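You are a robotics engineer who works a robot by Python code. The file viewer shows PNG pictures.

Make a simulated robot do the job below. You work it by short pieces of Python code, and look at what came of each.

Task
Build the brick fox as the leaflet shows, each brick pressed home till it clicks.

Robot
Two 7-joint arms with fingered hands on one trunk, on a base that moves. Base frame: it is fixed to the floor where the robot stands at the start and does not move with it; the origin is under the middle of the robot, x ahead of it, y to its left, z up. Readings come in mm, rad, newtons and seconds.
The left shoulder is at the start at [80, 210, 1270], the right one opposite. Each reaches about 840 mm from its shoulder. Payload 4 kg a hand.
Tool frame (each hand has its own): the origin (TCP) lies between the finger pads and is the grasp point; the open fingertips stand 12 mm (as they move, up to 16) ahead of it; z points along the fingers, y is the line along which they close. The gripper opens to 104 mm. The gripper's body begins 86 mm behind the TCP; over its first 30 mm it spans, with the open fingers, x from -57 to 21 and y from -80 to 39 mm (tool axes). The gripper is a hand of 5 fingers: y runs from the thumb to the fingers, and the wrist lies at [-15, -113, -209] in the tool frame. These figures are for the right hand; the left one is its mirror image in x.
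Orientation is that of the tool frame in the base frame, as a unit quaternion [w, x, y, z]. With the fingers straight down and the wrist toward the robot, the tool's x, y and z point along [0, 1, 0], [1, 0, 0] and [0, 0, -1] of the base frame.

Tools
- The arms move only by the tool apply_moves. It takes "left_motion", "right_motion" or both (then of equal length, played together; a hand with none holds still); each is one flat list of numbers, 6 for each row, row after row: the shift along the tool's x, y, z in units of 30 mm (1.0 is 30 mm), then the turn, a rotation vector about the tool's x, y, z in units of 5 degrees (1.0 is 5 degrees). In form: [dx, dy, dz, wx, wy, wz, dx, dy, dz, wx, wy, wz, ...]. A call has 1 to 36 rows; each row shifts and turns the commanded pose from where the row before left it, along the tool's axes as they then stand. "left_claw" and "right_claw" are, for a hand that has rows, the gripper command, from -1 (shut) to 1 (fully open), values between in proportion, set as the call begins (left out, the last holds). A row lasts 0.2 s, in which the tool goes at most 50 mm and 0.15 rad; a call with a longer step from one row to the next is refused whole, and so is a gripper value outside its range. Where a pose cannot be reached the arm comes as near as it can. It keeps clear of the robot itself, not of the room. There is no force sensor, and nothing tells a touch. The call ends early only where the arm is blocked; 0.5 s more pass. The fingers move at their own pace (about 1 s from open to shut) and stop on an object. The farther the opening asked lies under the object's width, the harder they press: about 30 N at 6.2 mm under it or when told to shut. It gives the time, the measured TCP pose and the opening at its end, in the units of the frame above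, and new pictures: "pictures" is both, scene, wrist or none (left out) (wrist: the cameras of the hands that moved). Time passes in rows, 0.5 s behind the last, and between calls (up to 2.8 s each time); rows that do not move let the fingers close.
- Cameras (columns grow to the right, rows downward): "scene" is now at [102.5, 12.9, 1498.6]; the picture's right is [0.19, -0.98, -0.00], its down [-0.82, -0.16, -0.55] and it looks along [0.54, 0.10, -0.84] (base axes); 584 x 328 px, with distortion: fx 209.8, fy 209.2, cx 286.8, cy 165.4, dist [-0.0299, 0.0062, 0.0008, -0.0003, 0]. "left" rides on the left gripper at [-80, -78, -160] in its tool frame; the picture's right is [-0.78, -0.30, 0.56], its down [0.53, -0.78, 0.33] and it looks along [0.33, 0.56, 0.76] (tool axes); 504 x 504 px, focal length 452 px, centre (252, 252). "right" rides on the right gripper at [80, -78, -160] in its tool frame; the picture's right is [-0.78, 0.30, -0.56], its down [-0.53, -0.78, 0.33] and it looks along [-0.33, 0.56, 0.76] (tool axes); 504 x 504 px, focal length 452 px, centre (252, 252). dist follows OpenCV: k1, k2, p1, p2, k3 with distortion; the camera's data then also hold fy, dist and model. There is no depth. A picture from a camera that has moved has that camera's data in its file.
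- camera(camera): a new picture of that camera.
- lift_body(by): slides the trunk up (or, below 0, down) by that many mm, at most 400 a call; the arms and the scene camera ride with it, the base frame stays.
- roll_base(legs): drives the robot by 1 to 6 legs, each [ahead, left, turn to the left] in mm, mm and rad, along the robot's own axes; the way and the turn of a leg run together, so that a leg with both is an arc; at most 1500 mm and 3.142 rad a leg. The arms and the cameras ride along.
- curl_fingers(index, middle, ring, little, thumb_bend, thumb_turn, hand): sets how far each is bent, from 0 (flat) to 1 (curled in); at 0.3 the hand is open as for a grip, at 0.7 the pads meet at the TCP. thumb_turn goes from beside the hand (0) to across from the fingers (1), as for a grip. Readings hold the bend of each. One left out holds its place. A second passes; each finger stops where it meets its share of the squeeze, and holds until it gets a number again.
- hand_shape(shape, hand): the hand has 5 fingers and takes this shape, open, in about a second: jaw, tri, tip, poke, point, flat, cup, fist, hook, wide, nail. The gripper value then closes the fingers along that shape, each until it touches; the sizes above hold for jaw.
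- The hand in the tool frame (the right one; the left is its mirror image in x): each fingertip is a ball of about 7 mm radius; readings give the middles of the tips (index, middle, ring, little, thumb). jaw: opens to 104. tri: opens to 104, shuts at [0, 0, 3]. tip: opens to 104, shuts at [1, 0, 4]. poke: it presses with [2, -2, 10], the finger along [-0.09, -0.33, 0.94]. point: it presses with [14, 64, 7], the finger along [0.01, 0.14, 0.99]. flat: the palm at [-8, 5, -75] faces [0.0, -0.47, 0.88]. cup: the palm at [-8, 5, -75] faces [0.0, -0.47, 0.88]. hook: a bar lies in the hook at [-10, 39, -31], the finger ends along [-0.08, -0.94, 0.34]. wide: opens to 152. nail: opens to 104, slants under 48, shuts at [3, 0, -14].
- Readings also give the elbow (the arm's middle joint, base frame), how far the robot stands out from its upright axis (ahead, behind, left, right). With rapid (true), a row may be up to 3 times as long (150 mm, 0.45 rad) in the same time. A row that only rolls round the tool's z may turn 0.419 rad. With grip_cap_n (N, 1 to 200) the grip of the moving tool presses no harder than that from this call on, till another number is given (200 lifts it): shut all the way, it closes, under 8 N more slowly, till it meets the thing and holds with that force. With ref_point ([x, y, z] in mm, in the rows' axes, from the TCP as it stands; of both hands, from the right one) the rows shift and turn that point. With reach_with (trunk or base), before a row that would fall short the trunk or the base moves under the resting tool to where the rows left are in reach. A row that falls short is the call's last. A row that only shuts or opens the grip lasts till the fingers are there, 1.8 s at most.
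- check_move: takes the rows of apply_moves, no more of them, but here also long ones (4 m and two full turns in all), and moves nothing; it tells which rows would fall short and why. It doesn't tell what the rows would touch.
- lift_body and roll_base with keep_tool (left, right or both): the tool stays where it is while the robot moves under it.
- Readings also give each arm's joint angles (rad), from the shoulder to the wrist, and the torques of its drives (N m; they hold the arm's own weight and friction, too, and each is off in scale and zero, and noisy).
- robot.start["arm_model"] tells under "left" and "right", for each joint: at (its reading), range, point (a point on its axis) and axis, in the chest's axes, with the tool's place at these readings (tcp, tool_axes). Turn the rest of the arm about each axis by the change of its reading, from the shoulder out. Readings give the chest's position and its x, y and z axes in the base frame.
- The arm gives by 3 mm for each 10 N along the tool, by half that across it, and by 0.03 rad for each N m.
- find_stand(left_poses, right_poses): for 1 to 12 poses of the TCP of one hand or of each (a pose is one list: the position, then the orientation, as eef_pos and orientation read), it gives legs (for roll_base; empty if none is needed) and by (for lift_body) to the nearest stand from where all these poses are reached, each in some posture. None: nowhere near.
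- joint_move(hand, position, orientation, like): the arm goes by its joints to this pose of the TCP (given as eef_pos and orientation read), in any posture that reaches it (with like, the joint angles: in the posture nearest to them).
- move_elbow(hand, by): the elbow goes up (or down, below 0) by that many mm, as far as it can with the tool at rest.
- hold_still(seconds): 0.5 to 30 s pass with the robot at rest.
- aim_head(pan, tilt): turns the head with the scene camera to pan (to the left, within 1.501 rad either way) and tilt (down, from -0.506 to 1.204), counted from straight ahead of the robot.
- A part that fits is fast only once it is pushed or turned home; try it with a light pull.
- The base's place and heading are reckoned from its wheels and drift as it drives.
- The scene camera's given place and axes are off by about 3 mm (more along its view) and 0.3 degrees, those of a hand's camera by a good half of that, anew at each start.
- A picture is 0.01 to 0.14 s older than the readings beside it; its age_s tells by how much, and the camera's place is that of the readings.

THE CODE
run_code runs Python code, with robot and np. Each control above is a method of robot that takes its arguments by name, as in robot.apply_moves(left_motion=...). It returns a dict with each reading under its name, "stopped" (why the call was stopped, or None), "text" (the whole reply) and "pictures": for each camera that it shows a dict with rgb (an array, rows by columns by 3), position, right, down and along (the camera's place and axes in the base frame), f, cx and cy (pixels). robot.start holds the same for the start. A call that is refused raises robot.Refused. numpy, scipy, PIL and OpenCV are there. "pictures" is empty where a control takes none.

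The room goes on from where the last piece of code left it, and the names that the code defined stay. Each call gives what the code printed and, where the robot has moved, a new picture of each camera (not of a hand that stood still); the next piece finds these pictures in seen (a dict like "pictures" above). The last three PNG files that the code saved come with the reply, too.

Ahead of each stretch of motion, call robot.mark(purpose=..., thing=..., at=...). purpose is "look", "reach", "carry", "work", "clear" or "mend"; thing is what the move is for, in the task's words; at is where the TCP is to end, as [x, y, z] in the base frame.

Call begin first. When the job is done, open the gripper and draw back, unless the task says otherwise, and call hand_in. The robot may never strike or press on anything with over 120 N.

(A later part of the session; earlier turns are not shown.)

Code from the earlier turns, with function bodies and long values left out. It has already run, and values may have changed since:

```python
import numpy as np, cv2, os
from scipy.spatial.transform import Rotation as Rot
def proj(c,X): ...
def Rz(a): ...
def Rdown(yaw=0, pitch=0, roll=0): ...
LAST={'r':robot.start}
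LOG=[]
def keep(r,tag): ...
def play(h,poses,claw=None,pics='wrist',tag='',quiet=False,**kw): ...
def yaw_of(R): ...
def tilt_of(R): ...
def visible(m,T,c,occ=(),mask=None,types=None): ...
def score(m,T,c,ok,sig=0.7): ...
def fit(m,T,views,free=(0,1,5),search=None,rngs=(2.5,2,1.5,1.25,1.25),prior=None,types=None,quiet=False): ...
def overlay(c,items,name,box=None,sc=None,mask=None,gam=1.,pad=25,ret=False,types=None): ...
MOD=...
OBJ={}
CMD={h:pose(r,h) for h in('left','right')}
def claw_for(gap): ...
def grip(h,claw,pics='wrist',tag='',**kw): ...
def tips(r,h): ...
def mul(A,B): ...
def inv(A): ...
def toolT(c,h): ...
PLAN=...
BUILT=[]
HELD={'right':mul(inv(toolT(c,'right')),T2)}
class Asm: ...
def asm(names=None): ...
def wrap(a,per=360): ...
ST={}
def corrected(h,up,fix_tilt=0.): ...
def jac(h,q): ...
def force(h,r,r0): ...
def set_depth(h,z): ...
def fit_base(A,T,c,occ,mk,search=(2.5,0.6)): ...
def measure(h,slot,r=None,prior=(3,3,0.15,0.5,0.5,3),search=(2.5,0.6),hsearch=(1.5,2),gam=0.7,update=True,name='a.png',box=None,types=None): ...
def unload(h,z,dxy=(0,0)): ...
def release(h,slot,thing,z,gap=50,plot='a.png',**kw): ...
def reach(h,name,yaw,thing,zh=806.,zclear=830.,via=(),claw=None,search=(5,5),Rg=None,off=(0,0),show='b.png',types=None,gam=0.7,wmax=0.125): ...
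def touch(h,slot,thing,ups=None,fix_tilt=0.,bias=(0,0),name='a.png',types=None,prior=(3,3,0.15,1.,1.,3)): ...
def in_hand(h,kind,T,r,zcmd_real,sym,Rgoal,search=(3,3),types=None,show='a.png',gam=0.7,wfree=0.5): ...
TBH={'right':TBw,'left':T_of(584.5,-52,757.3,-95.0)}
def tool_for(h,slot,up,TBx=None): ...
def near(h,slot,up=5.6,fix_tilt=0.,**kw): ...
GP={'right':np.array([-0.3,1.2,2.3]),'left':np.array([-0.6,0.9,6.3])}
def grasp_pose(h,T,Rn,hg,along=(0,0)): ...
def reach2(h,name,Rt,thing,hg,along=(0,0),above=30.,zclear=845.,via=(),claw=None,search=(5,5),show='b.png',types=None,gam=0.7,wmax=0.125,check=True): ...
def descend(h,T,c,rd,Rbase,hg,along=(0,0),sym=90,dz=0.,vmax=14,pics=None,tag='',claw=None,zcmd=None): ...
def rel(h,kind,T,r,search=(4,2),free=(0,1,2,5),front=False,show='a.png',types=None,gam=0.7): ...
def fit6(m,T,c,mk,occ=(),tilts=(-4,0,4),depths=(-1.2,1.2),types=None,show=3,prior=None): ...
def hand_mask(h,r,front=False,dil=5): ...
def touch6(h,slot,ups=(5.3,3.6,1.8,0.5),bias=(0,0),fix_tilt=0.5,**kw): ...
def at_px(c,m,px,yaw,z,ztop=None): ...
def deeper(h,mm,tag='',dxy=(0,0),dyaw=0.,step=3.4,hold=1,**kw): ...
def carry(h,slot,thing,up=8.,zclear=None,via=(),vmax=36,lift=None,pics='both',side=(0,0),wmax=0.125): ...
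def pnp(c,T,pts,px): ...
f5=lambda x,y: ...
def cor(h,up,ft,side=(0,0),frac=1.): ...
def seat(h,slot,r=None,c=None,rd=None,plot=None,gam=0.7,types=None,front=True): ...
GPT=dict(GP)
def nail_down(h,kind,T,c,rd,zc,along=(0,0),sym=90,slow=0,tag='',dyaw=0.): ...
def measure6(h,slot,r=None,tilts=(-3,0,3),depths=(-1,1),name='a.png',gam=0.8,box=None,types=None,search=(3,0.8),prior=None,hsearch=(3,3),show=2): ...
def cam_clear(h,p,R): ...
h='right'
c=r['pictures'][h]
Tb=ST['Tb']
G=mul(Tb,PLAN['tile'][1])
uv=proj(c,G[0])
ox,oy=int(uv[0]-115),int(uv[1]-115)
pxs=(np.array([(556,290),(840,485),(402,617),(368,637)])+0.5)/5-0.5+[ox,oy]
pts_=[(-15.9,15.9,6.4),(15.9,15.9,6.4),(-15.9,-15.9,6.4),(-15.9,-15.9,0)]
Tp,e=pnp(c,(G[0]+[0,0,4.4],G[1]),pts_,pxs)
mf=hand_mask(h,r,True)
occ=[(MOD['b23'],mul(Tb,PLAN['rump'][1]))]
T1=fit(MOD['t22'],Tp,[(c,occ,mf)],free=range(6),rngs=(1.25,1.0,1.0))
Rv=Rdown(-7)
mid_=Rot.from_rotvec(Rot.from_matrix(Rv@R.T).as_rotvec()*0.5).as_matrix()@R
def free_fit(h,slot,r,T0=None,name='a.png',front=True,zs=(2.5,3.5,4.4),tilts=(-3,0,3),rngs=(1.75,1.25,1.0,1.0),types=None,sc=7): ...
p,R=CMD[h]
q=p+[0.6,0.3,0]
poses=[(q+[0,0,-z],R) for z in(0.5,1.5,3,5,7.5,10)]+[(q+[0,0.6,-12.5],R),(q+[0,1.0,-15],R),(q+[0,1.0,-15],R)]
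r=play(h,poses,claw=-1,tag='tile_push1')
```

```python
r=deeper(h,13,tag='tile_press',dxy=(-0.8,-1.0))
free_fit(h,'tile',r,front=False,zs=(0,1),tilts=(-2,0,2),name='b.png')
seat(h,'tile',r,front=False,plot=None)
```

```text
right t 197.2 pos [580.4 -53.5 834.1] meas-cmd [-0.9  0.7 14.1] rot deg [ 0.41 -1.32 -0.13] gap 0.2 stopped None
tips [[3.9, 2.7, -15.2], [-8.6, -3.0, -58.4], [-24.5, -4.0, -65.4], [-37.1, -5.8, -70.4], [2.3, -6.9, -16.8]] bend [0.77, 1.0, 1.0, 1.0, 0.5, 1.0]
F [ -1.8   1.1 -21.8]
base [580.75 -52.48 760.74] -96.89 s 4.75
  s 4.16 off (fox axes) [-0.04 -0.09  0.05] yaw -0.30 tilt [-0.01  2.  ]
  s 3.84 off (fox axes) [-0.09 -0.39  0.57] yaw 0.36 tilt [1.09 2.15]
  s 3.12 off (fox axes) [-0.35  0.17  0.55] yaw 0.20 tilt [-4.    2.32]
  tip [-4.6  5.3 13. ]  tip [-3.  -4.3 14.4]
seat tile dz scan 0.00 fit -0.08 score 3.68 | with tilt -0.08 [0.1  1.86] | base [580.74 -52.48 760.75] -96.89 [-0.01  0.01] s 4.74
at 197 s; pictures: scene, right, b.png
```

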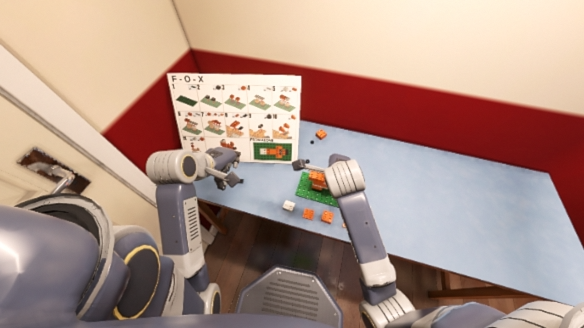

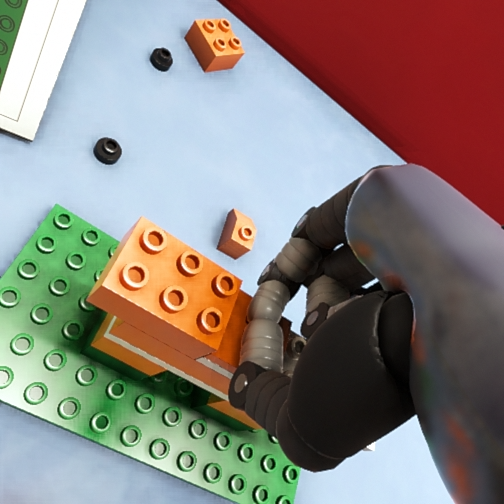

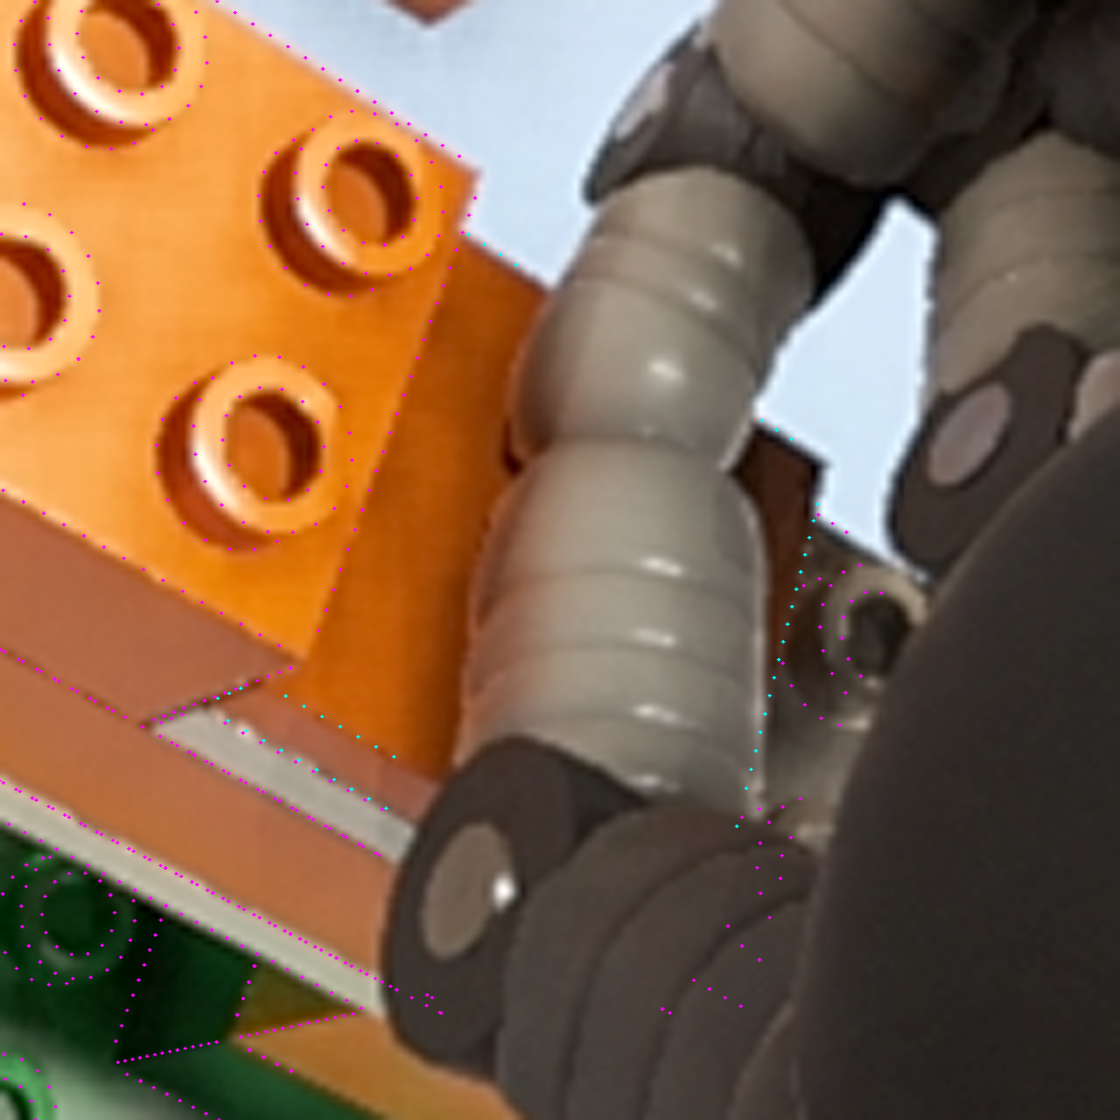

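```python
r=deeper(h,3,tag='tile_press2',pics=None,hold=0)
robot.mark(purpose='clear',thing='orange 2x2 tile',at=[575,-60,872])
p,R=CMD[h]
poses=[(p+[0,0,z],R) for z in(7,14,21)]+[(p+[-1,-1,34],R),(p+[-3,-3,48],R),(p+[-5,-5,56],R)]
r=play(h,poses,tag='tile_up'); BUILT.append('tile')
seat(h,'tile',r,front=False,plot='a.png')
for nm,kind,xy in(('or_b','b22',(484,-67)),('p22','p22',(481,-8))):
    for i,e in enumerate(LOG):
        if e['cam']=='scene': continue
        c=e['c']; P=np.array([xy[0],xy[1],768.]); uv=proj(c,P); d=np.dot(P-c['position'],c['along'])
        if 35<uv[0]<470 and 35<uv[1]<470 and 0<d<330:
            try: mk=hand_mask(e['cam'],e['r'])
            except Exception as ex: continue
            if not mk[int(uv[1]),int(uv[0])]: print(nm,i,e['tag'],e['cam'],np.round(uv),round(d))
```

```text
right t 197.8 pos [582.7 -53.2 834. ] meas-cmd [ 1.4  1.  17. ] rot deg [ 0.64 -1.42 -0.22] gap 1.0 stopped None
tips [[5.3, 2.1, -15.7], [-8.6, -3.0, -58.4], [-24.5, -4.0, -65.4], [-37.1, -5.8, -70.4], [1.8, -7.0, -17.2]] bend [0.77, 1.0, 1.0, 1.0, 1.0, 1.0]
F [  0.8   2.3 -28.2]
right t 199.5 pos [575.3 -59.9 873.6] meas-cmd [-1.  -0.7  0.6] rot deg [-0.16  0.01 -0.06] gap 0.0 stopped None
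seat tile dz scan -0.25 fit -0.19 score 5.15 | with tilt -0.31 [-0.3   0.71] | base [580.17 -53.55 761.14] -96.87 [ 0.03 -0.  ] s 4.65
at 199 s; pictures: scene, right, a.png
```

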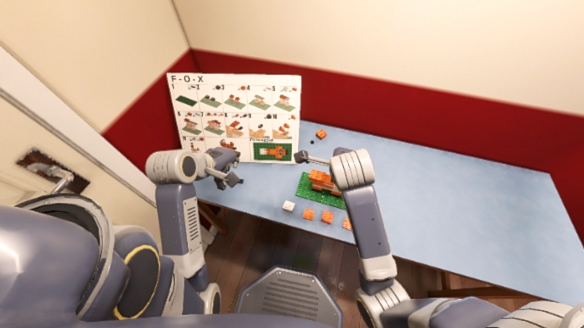

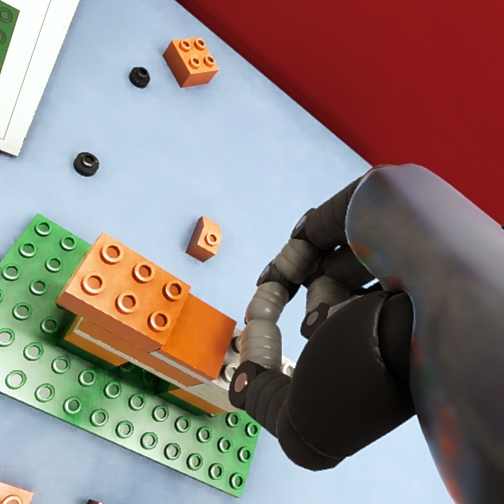

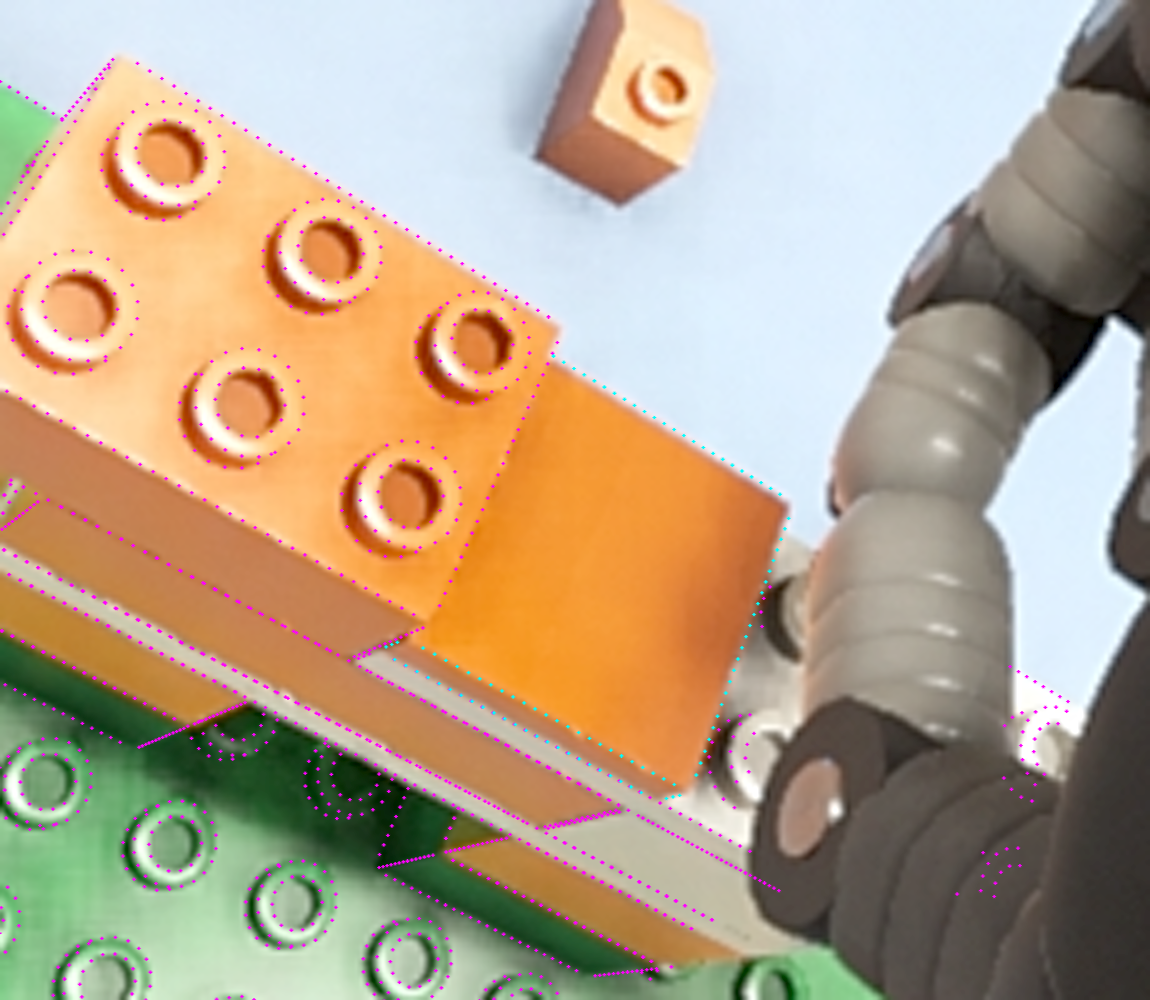

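```python
OBJ['or_b']=[MOD['b22'],(np.array([484.,-67,760.2]),Rz(-5))]
OBJ['p22']=[MOD['p22'],(np.array([481.,-8,760.2]),Rz(-5))]
s=seen['scene']
print(s.keys())
for i,e in enumerate(LOG):
    if e['cam']=='scene': continue
    c=e['c']; P=np.array([483,-38,768.]); uv=proj(c,P); d=np.dot(P-c['position'],c['along'])
    if 0<uv[0]<504 and 0<uv[1]<504 and 0<d<600: print(i,e['tag'],e['cam'],np.round(uv),round(d))
sc_=[e for e in LOG if e['cam']=='scene' and e['tag']=='left_park7'][0]['c']
overlay(sc_,[tuple(OBJ[n]) for n in('or_b','p22','p24','s22')],'a.png',box=(275,190,375,245),sc=11,gam=1.0)
```

```text
dict_keys(['position', 'right', 'down', 'along', 'f', 'cx', 'cy', 'fy', 'dist', 'model', 'age_s', 'rgb'])
at 199 s; pictures: a.png
```

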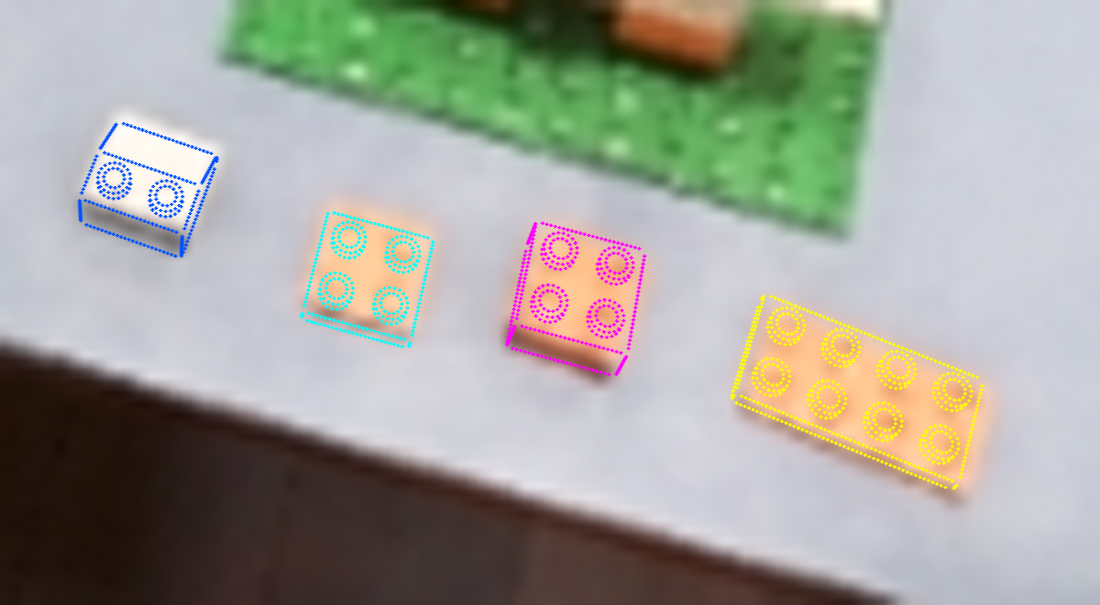

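```python
GP['right']=GPT['right']
OBJ['p22'][1]=(np.array([483.5,-7,760.2]),Rz(-6))
OBJ['or_b'][1]=(np.array([483.,-66,760.2]),Rz(-8))
robot.mark(purpose='reach',thing='orange 2x2 brick (head)',at=[484,-67,776])
r=robot.hand_shape(shape='tri',hand='right'); keep(r,'r_tri')
Rt=Rdown(-8)
r,c,T=reach2(h,'or_b',Rt,'orange 2x2 brick (head)',13,above=30,zclear=860,via=[((490,-66,868),Rt)],claw=claw_for(48),search=(6,8))
rd=r; tips(r,h)
OBJ['p22'][1]=fit(MOD['p22'],OBJ['p22'][1],[(c,(),hand_mask(h,r))],search=(6,8))
overlay(c,[tuple(OBJ[n]) for n in('or_b','p22')],'b.png',pad=30,gam=0.9)
```

```text
right t 202.1 pos [481.8 -66.1 805.7] meas-cmd [-0.1 -0.6  0.2] rot deg [-0.09 -0.08  0.13] gap 47.0 stopped None
fit [484.38 -65.49 760.2 ] yaw -10.92 tilt [-0.  0.] n 346 med 0.14
tips [[9.0, 31.2, 4.0], [-7.4, 31.6, 4.8], [-24.8, -7.1, -56.4], [-36.6, -7.5, -61.8], [-0.9, -30.7, 2.9]] bend [0.51, 0.51, 0.95, 0.96, 0.52, 1.0]
fit [485.9   -7.18 760.2 ] yaw -4.97 tilt [-0.  0.] n 332 med 0.17
at 202 s; pictures: scene, right, b.png
```

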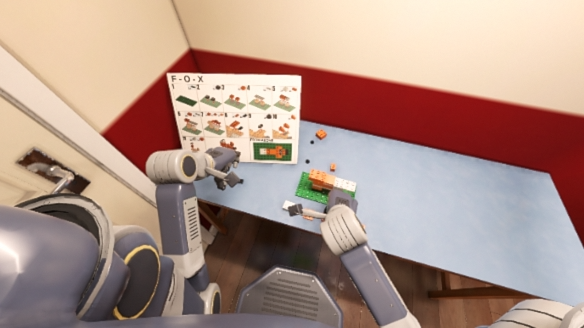

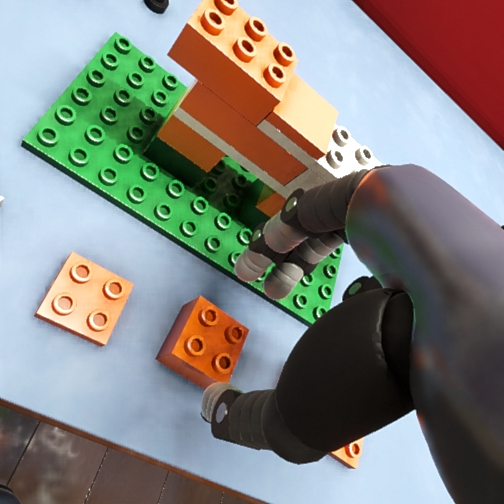

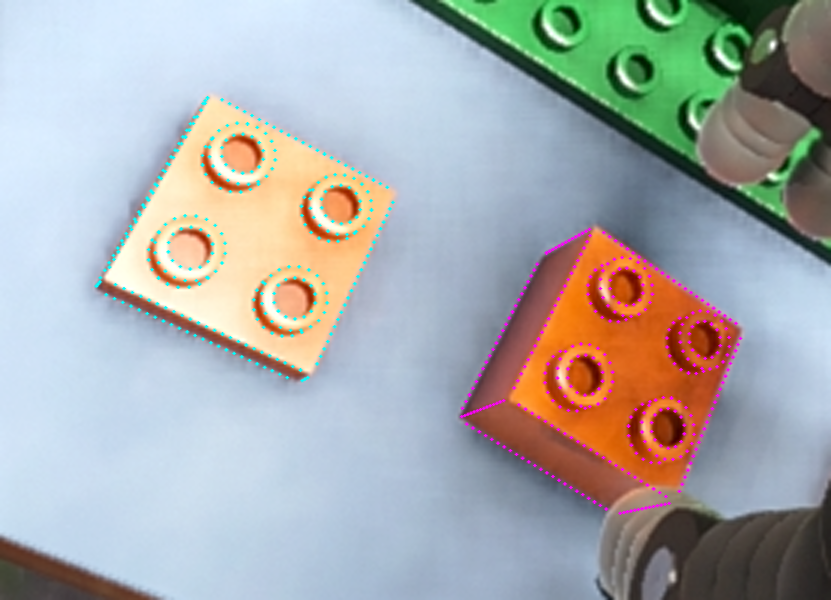

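```python
r=descend(h,T,c,rd,None,13,(0,0),90,zcmd=775.5)
r=grip(h,-1,tag='or_b_grip',grip_cap_n=200); tips(r,h)
T2=in_hand(h,'b22',T,r,775.5,4,mul(TBH[h],PLAN['head'][1])[1])
```

```text
to [483.  -64.7 775.5] turn -2.81
right t 203.4 pos [482.  -63.9 775.3] meas-cmd [-1.   0.8 -0.2] rot deg [-0.23  0.1   0.26] gap 47.3 stopped None
right t 204.7 pos [482.  -64.1 775.4] meas-cmd [-1.   0.6 -0.1] rot deg [-0.23  0.1   0.26] gap 26.0 stopped None
tips [[8.9, 18.2, 4.3], [-9.0, 18.1, 3.6], [-24.7, -6.6, -55.8], [-35.8, -8.9, -62.3], [0.2, -24.4, 3.1]] bend [0.62, 0.62, 0.96, 0.97, 0.58, 1.0]
fit [482.26 -64.81 760.68] yaw -9.79 tilt [-0.  0.] n 319 med 0.28
fit [482.16 -64.66 760.94] yaw -9.82 tilt [-0.  0.] n 319 med 0.26
in hand [-0.62 -0.98 15.47] depth by height 15.59 by size 15.34 finger mid y -3.10
at 205 s; pictures: scene, right, a.png
```

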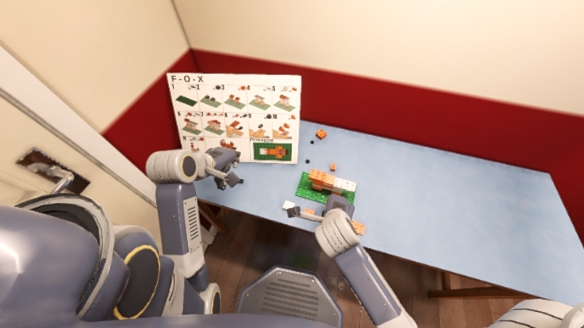

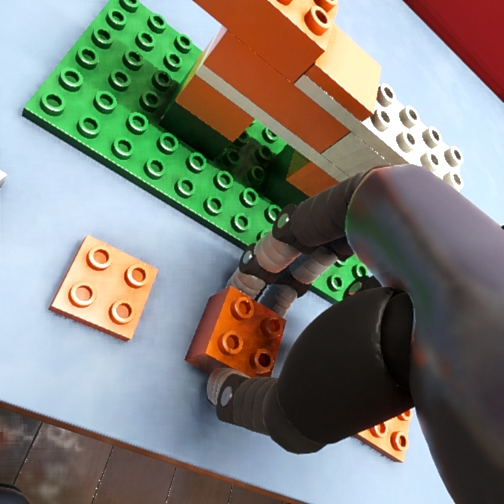

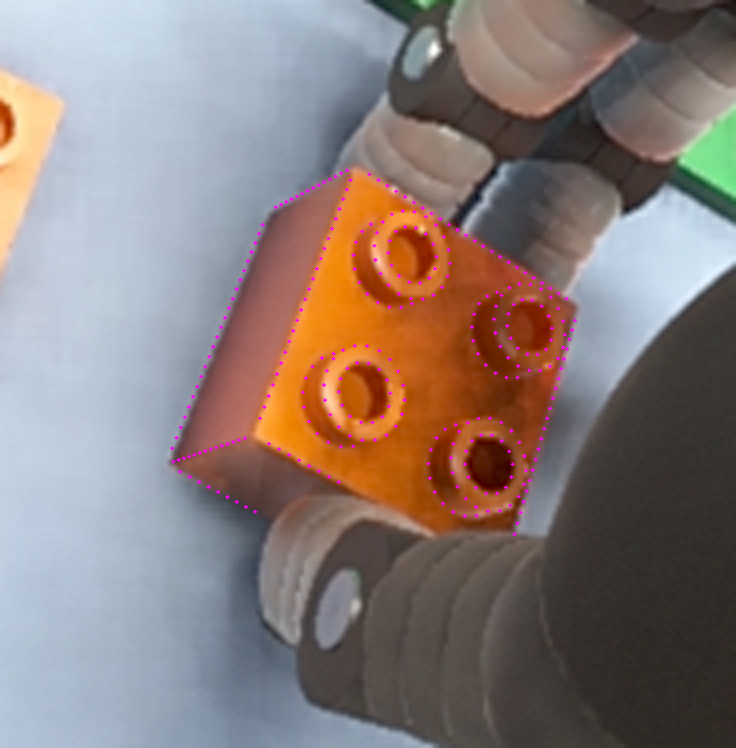

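```python
r=carry(h,'head','orange 2x2 brick (head)',up=9,zclear=878,side=(1.5,0))
measure(h,'head',r,prior=(3,3,0.15,1.5,1.5,3))
```

```text
right t 207.0 pos [579.3 -85.5 861.2] meas-cmd [-0.1  0.2 -0.5] rot deg [ 0.16  0.01 -0.15] gap 20.0 stopped None
tips [[10.2, 17.4, 3.4], [-9.0, 18.1, 3.6], [-25.0, -5.0, -66.0], [-36.7, -4.9, -70.8], [0.1, -22.2, 2.8]] bend [0.62, 0.62, 1.0, 1.0, 0.58, 1.0]
held fit [580.1  -83.51 846.95] yaw -95.22 tilt [-1.24  0.39] n 465 med 0.10
base [580.58 -51.62 761.5 ] yaw -96.76 score 4.63
in hand moved [ 0.73 -0.44 -0.02] | held-goal (base axes) [ 3.29 -0.12  8.65] yaw 1.54 tilt [-1.24  0.39]
at 207 s; pictures: scene, right, a.png
```

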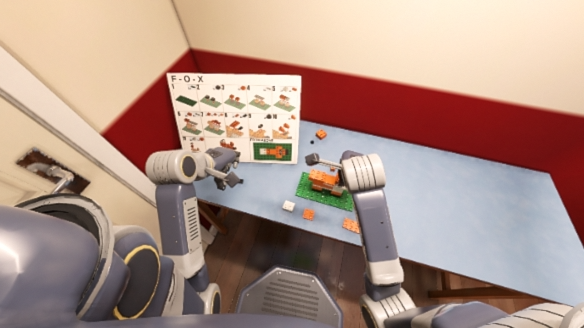

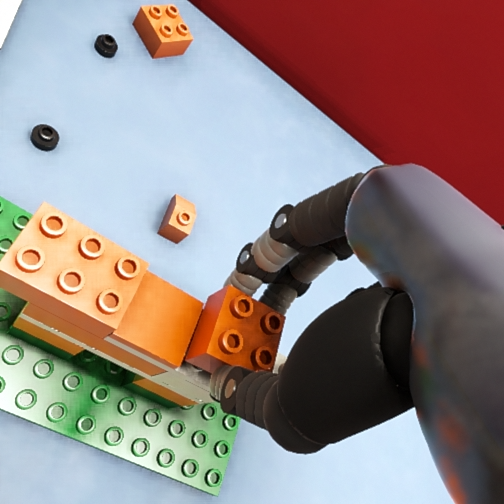

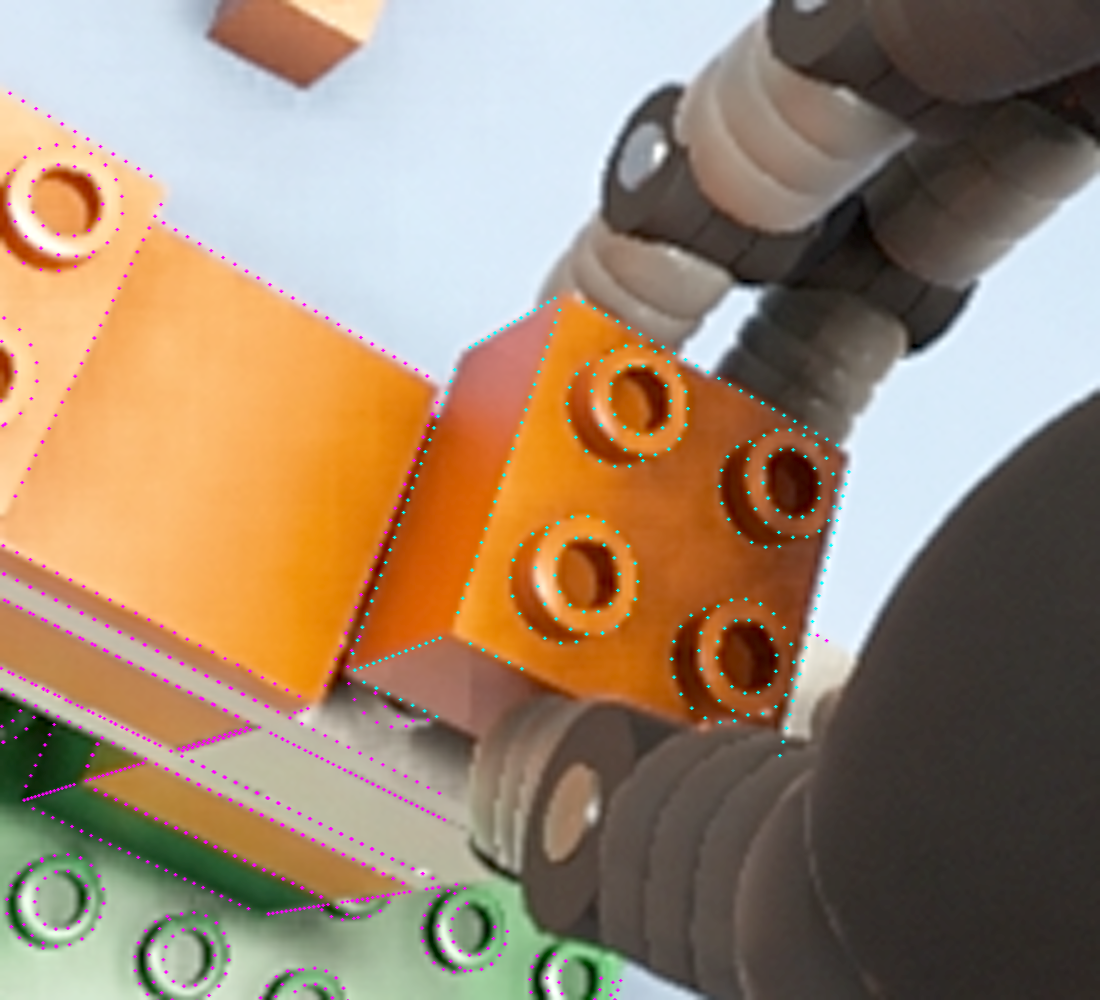

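```python
r=play(h,[cor(h,8.2,0.8,(1.3,0)),cor(h,7.0,0.8,(1.3,0)),cor(h,5.6,0.8,(1.1,0))],tag='head_near')
measure(h,'head',r,prior=(3,3,0.15,1.5,1.5,3))
```

```text
right t 207.9 pos [575.3 -87.  859.4] meas-cmd [-0.6 -0.1  0.8] rot deg [-0.3  -0.11 -0.15] gap 20.0 stopped None
held fit [576.87 -86.41 844.44] yaw -96.86 tilt [-0.56 -0.04] n 465 med 0.06
base [581.29 -52.79 760.37] yaw -96.79 score 4.66
in hand moved [-0.02  0.09 -0.02] | held-goal (base axes) [-0.63 -1.85  7.27] yaw -0.07 tilt [-0.56 -0.04]
at 208 s; pictures: scene, right, a.png
```

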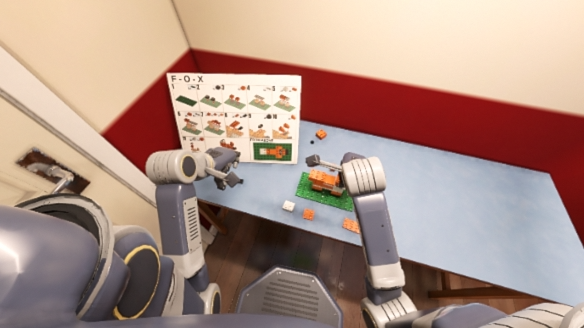

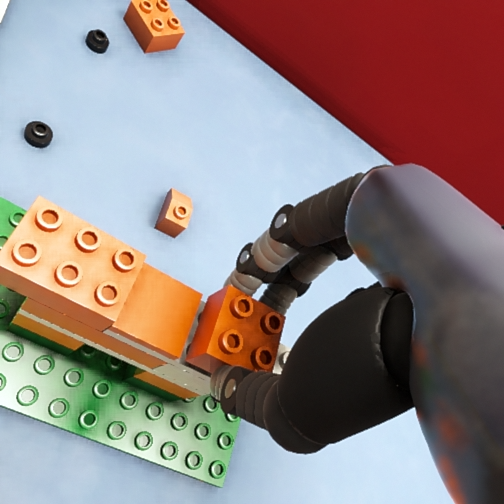

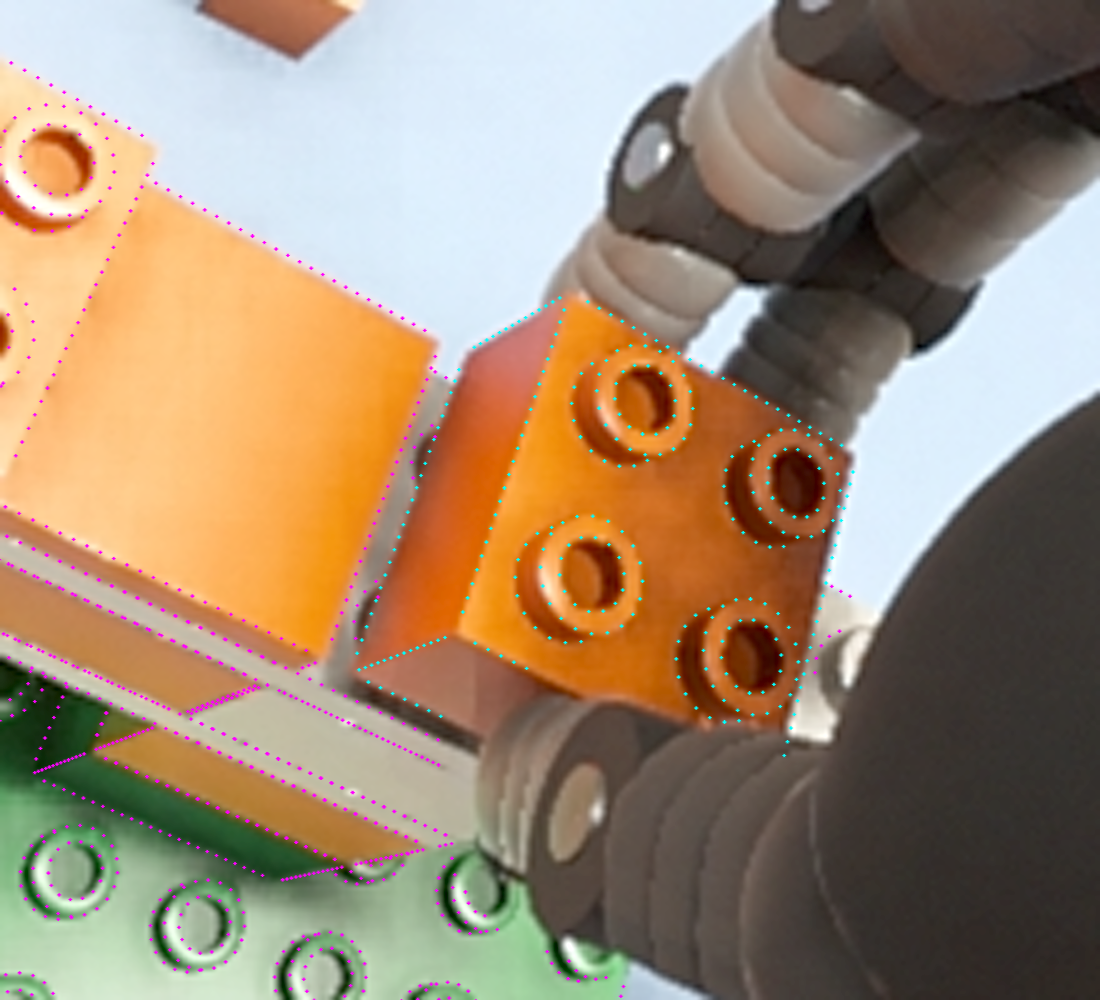

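```python
robot.mark(purpose='work',thing='orange 2x2 brick (head)',at=corrected(h,0)[0].tolist())
ST['r0']=LAST['r']
r=play(h,[cor(h,5.6,0,(1.3,0)),cor(h,4.8,0,(0.7,0)),cor(h,4.6,0,(0.0,0)),cor(h,3.4,0,(0,0)),cor(h,1.8,0,(0,0)),cor(h,0.3,0,(0,0))],tag='head_touch'); print('F',force(h,r,ST['r0']))
measure(h,'head',r,prior=(3,3,0.15,1.,1.,3),update=False); seat(h,'head',r)
```

```text
right t 209.5 pos [575.4 -84.2 855.7] meas-cmd [-1.2  0.9  4. ] rot deg [ 0.01 -0.29 -0.22] gap 20.0 stopped None
F [ 3.5  0.8 -9.8]
held fit [576.76 -82.97 841.56] yaw -99.73 tilt [ 3.87 -0.53] n 465 med 0.14
base [580.38 -52.69 760.77] yaw -96.85 score 4.84
in hand moved [0.13 0.91 0.03] | held-goal (base axes) [0.19 1.49 3.99] yaw -2.88 tilt [ 3.87 -0.53]
seat head dz scan 3.50 fit 3.27 score 2.96 | with tilt 3.24 [ 0.31 -0.9 ] | base [580.39 -52.73 760.72] -96.87 [-0.03  0.  ] s 4.79
at 209 s; pictures: scene, right, a.png
```

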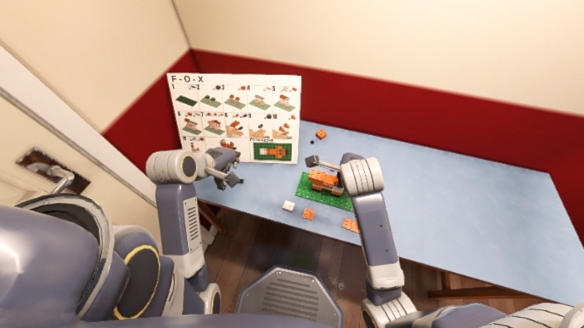

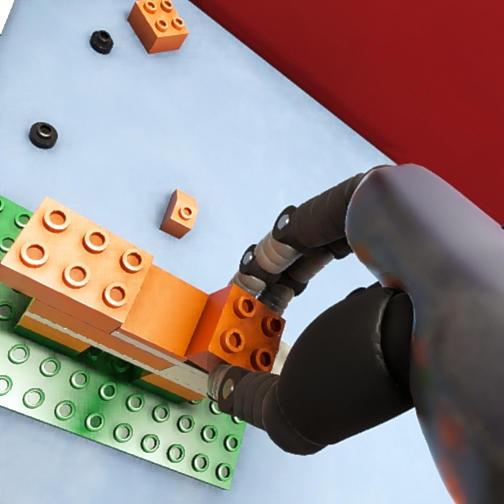

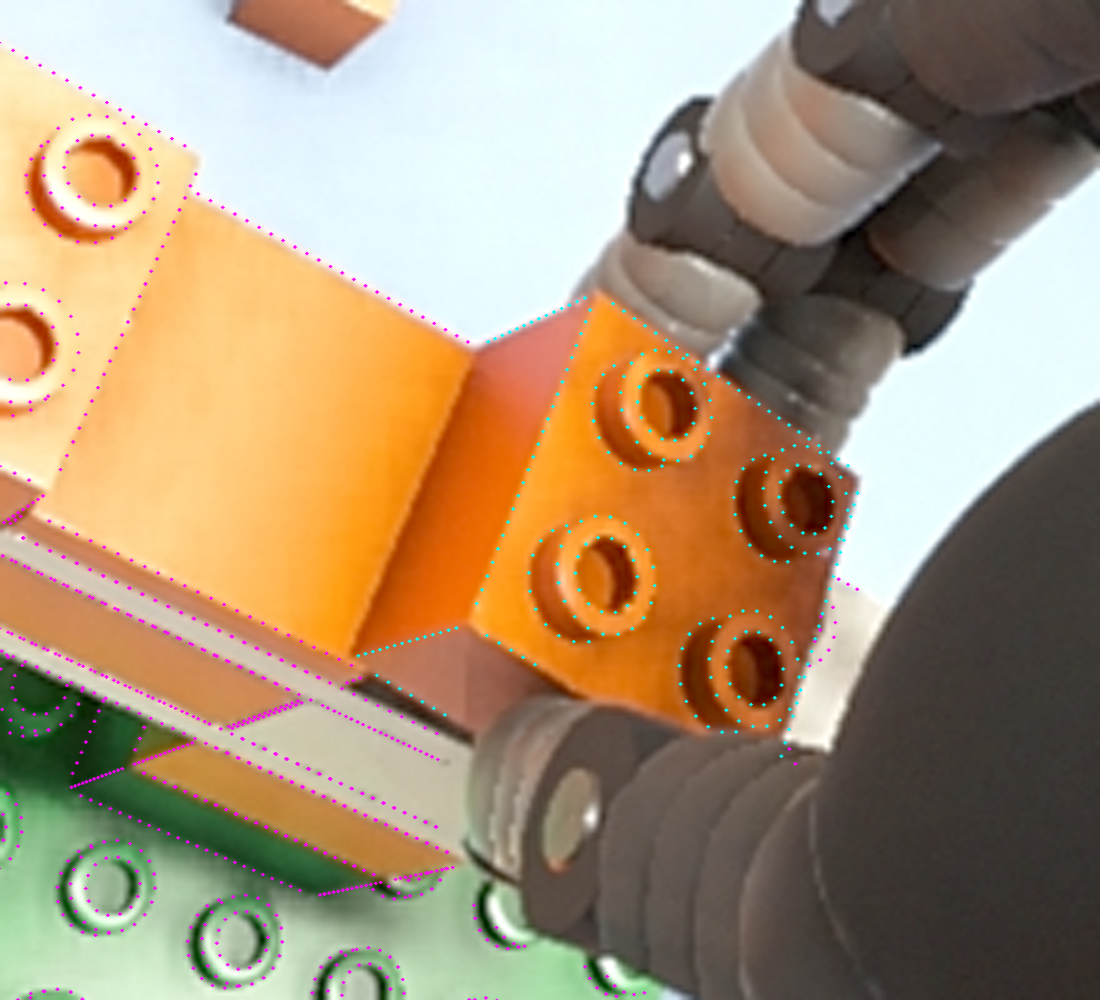

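```python
p,R=CMD[h]
robot.mark(purpose='mend',thing='orange 2x2 brick (head)',at=(p+[0,-2,4]).tolist())
r=play(h,[(p+[0,0,3.5],R),(p+[-0.1,-1.2,5.2],R),(p+[-0.2,-2.2,5.0],R),(p+[-0.2,-2.2,4.2],R)],tag='head_mend'); print('F',force(h,r,ST['r0']))
measure(h,'head',r,prior=(3,3,0.5,4,4,4))
```

```text
right t 210.6 pos [574.8 -86.6 855.9] meas-cmd [-1.6  0.7  0. ] rot deg [-0.12  0.04 -0.22] gap 20.0 stopped None
F [-0.5 -0.3 -1.1]
held fit [575.37 -85.79 840.24] yaw -99.57 tilt [-0.  -0.1] n 463 med 0.11
base [580.89 -52.32 760.05] yaw -96.93 score 4.68
in hand moved [-0.12  0.53 -0.02] | held-goal (base axes) [-1.66 -1.7   3.39] yaw -2.65 tilt [-0.  -0.1]
at 211 s; pictures: scene, a.png
```

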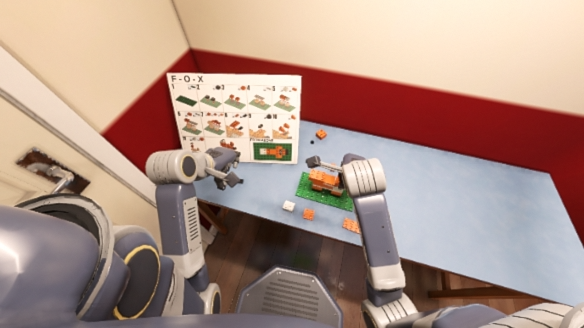

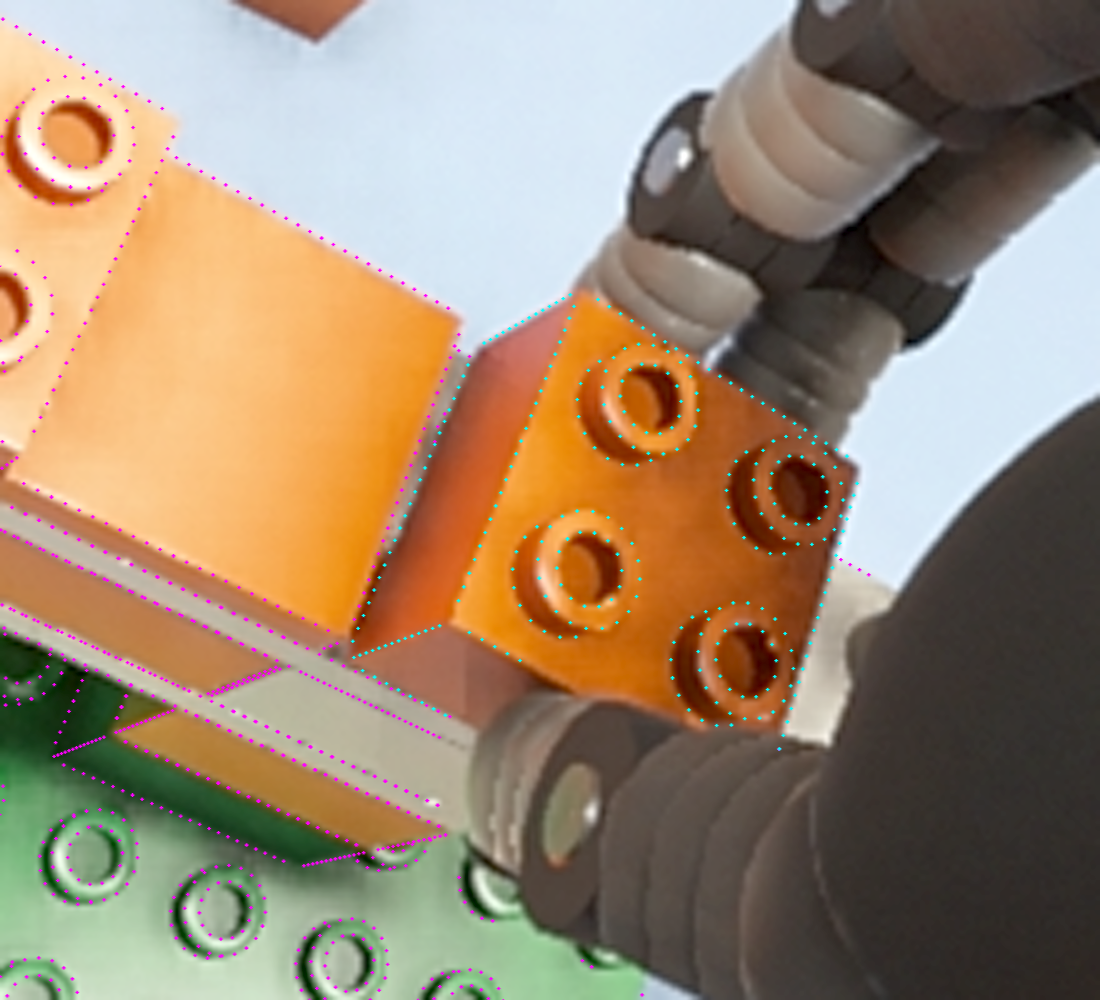

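```python
measure6(h,'head',r,tilts=(-1,1),depths=(-1.5,0,1.5),hsearch=None,show=4)
```

```text
base [580.89 -52.31 760.1 ] yaw -96.93 score 4.68 tilt [ 0.01 -0.02]
  s 4.64 [575.37 -85.78 840.24] yaw -99.60 tilt [ 0.02 -0.09]
  s 4.64 [575.36 -85.77 840.25] yaw -99.60 tilt [ 0.02 -0.08]
  s 4.64 [575.37 -85.78 840.24] yaw -99.60 tilt [ 0.02 -0.08]
  s 4.64 [575.37 -85.78 840.24] yaw -99.60 tilt [ 0.02 -0.08]
in hand [-0.36 -0.43 15.54] moved [-0.    0.01 -0.01] | held-goal (base axes) [-1.63 -1.69  3.34] yaw -2.67 tilt [ 0.02 -0.09]
at 211 s; pictures: a.png
```

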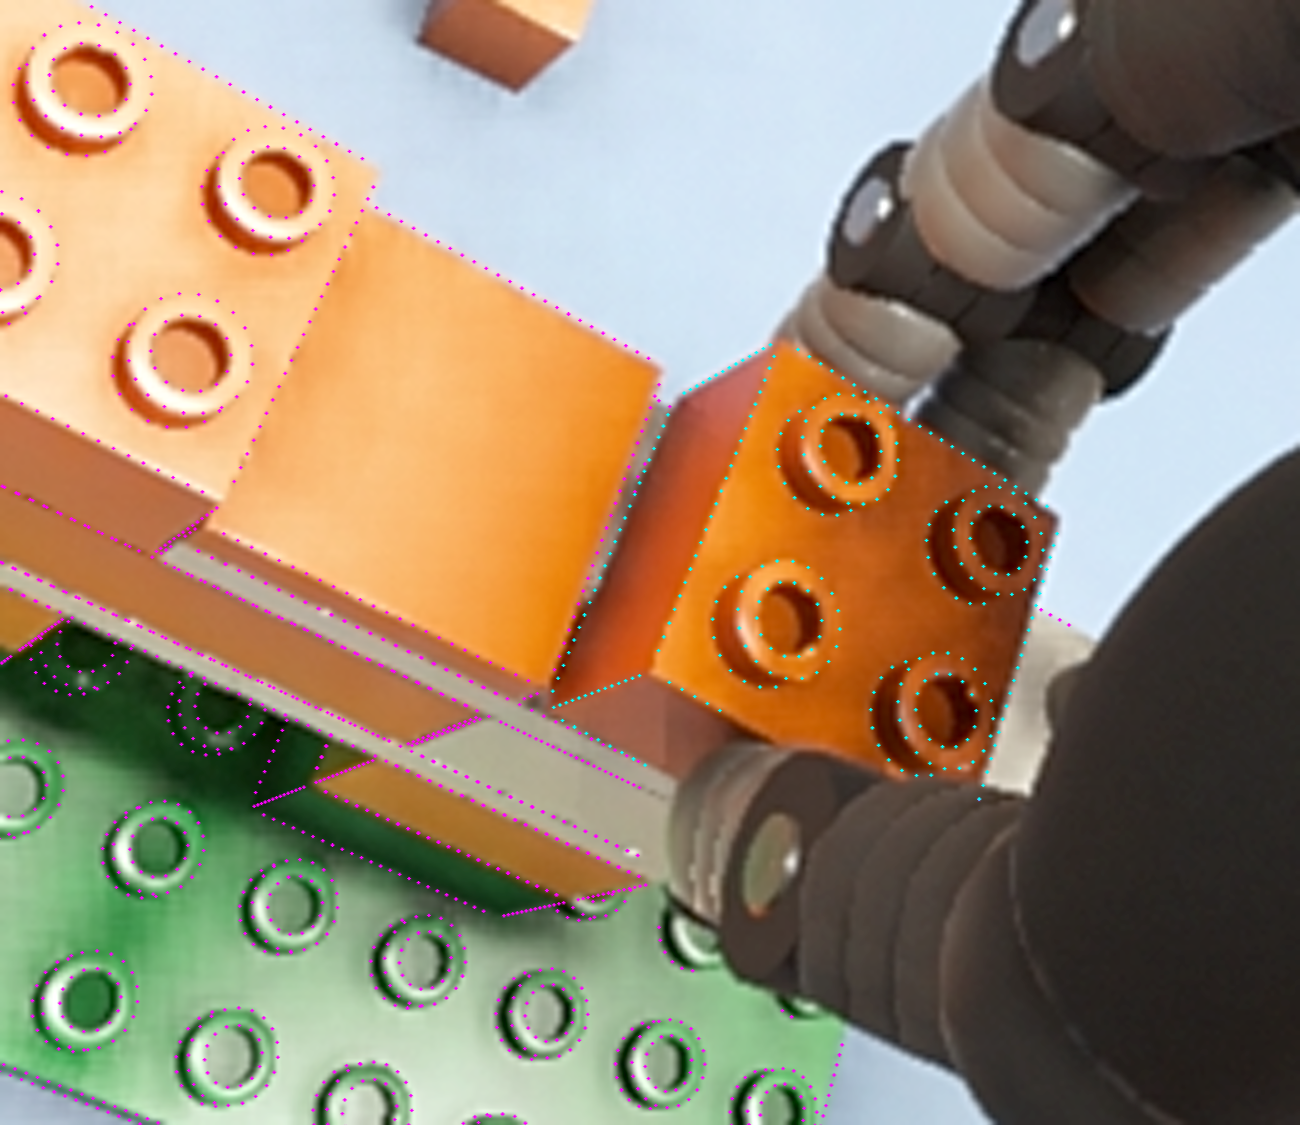

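```python
def lift_est(h,dz):
    c=LAST['r']['pictures'][h]; Th=ST['Th']; v=c['position']-Th[0]; v=v/v[2]*dz
    ST['Th']=(Th[0]+v,Th[1]); ST['d']=ST['d']+v; HELD[h]=mul(inv(ST['Tt']),ST['Th']); print('d',np.round(ST['d'],2))
lift_est(h,0.8)
robot.mark(purpose='work',thing='orange 2x2 brick (head)',at=corrected(h,0)[0].tolist())
r=play(h,[cor(h,4.6,0,(0.3,0)),cor(h,4.3,0,(0.1,0)),cor(h,3.2,0,(0.1,0)),cor(h,1.8,0,(0.1,0)),cor(h,0.6,0,(0.1,0))],tag='head_touch2'); print('F',force(h,r,ST['r0']))
measure(h,'head',r,prior=(3,3,0.15,2.,2.,3),update=False); seat(h,'head',r)
```

```text
d [-1.92 -1.28  4.14]
right t 211.8 pos [577.  -86.5 855.9] meas-cmd [-1.3 -0.4  3.6] rot deg [-0.05 -0.06 -0.37] gap 20.0 stopped None
F [ 1.6  0.8 -4.3]
held fit [578.96 -87.17 841.01] yaw -91.83 tilt [0.33 0.51] n 458 med 0.11
base [581.42 -53.59 760.24] yaw -96.71 score 4.76
in hand moved [ 0.02 -1.13 -0.02] | held-goal (base axes) [ 1.28 -1.79  3.96] yaw 4.88 tilt [0.33 0.51]
seat head dz scan 6.00 fit 5.91 score 3.19 | with tilt 5.33 [0.99 0.43] | base [581.45 -53.67 760.16] -96.76 [-0.08 -0.02] s 4.71
at 212 s; pictures: scene, right, a.png
```

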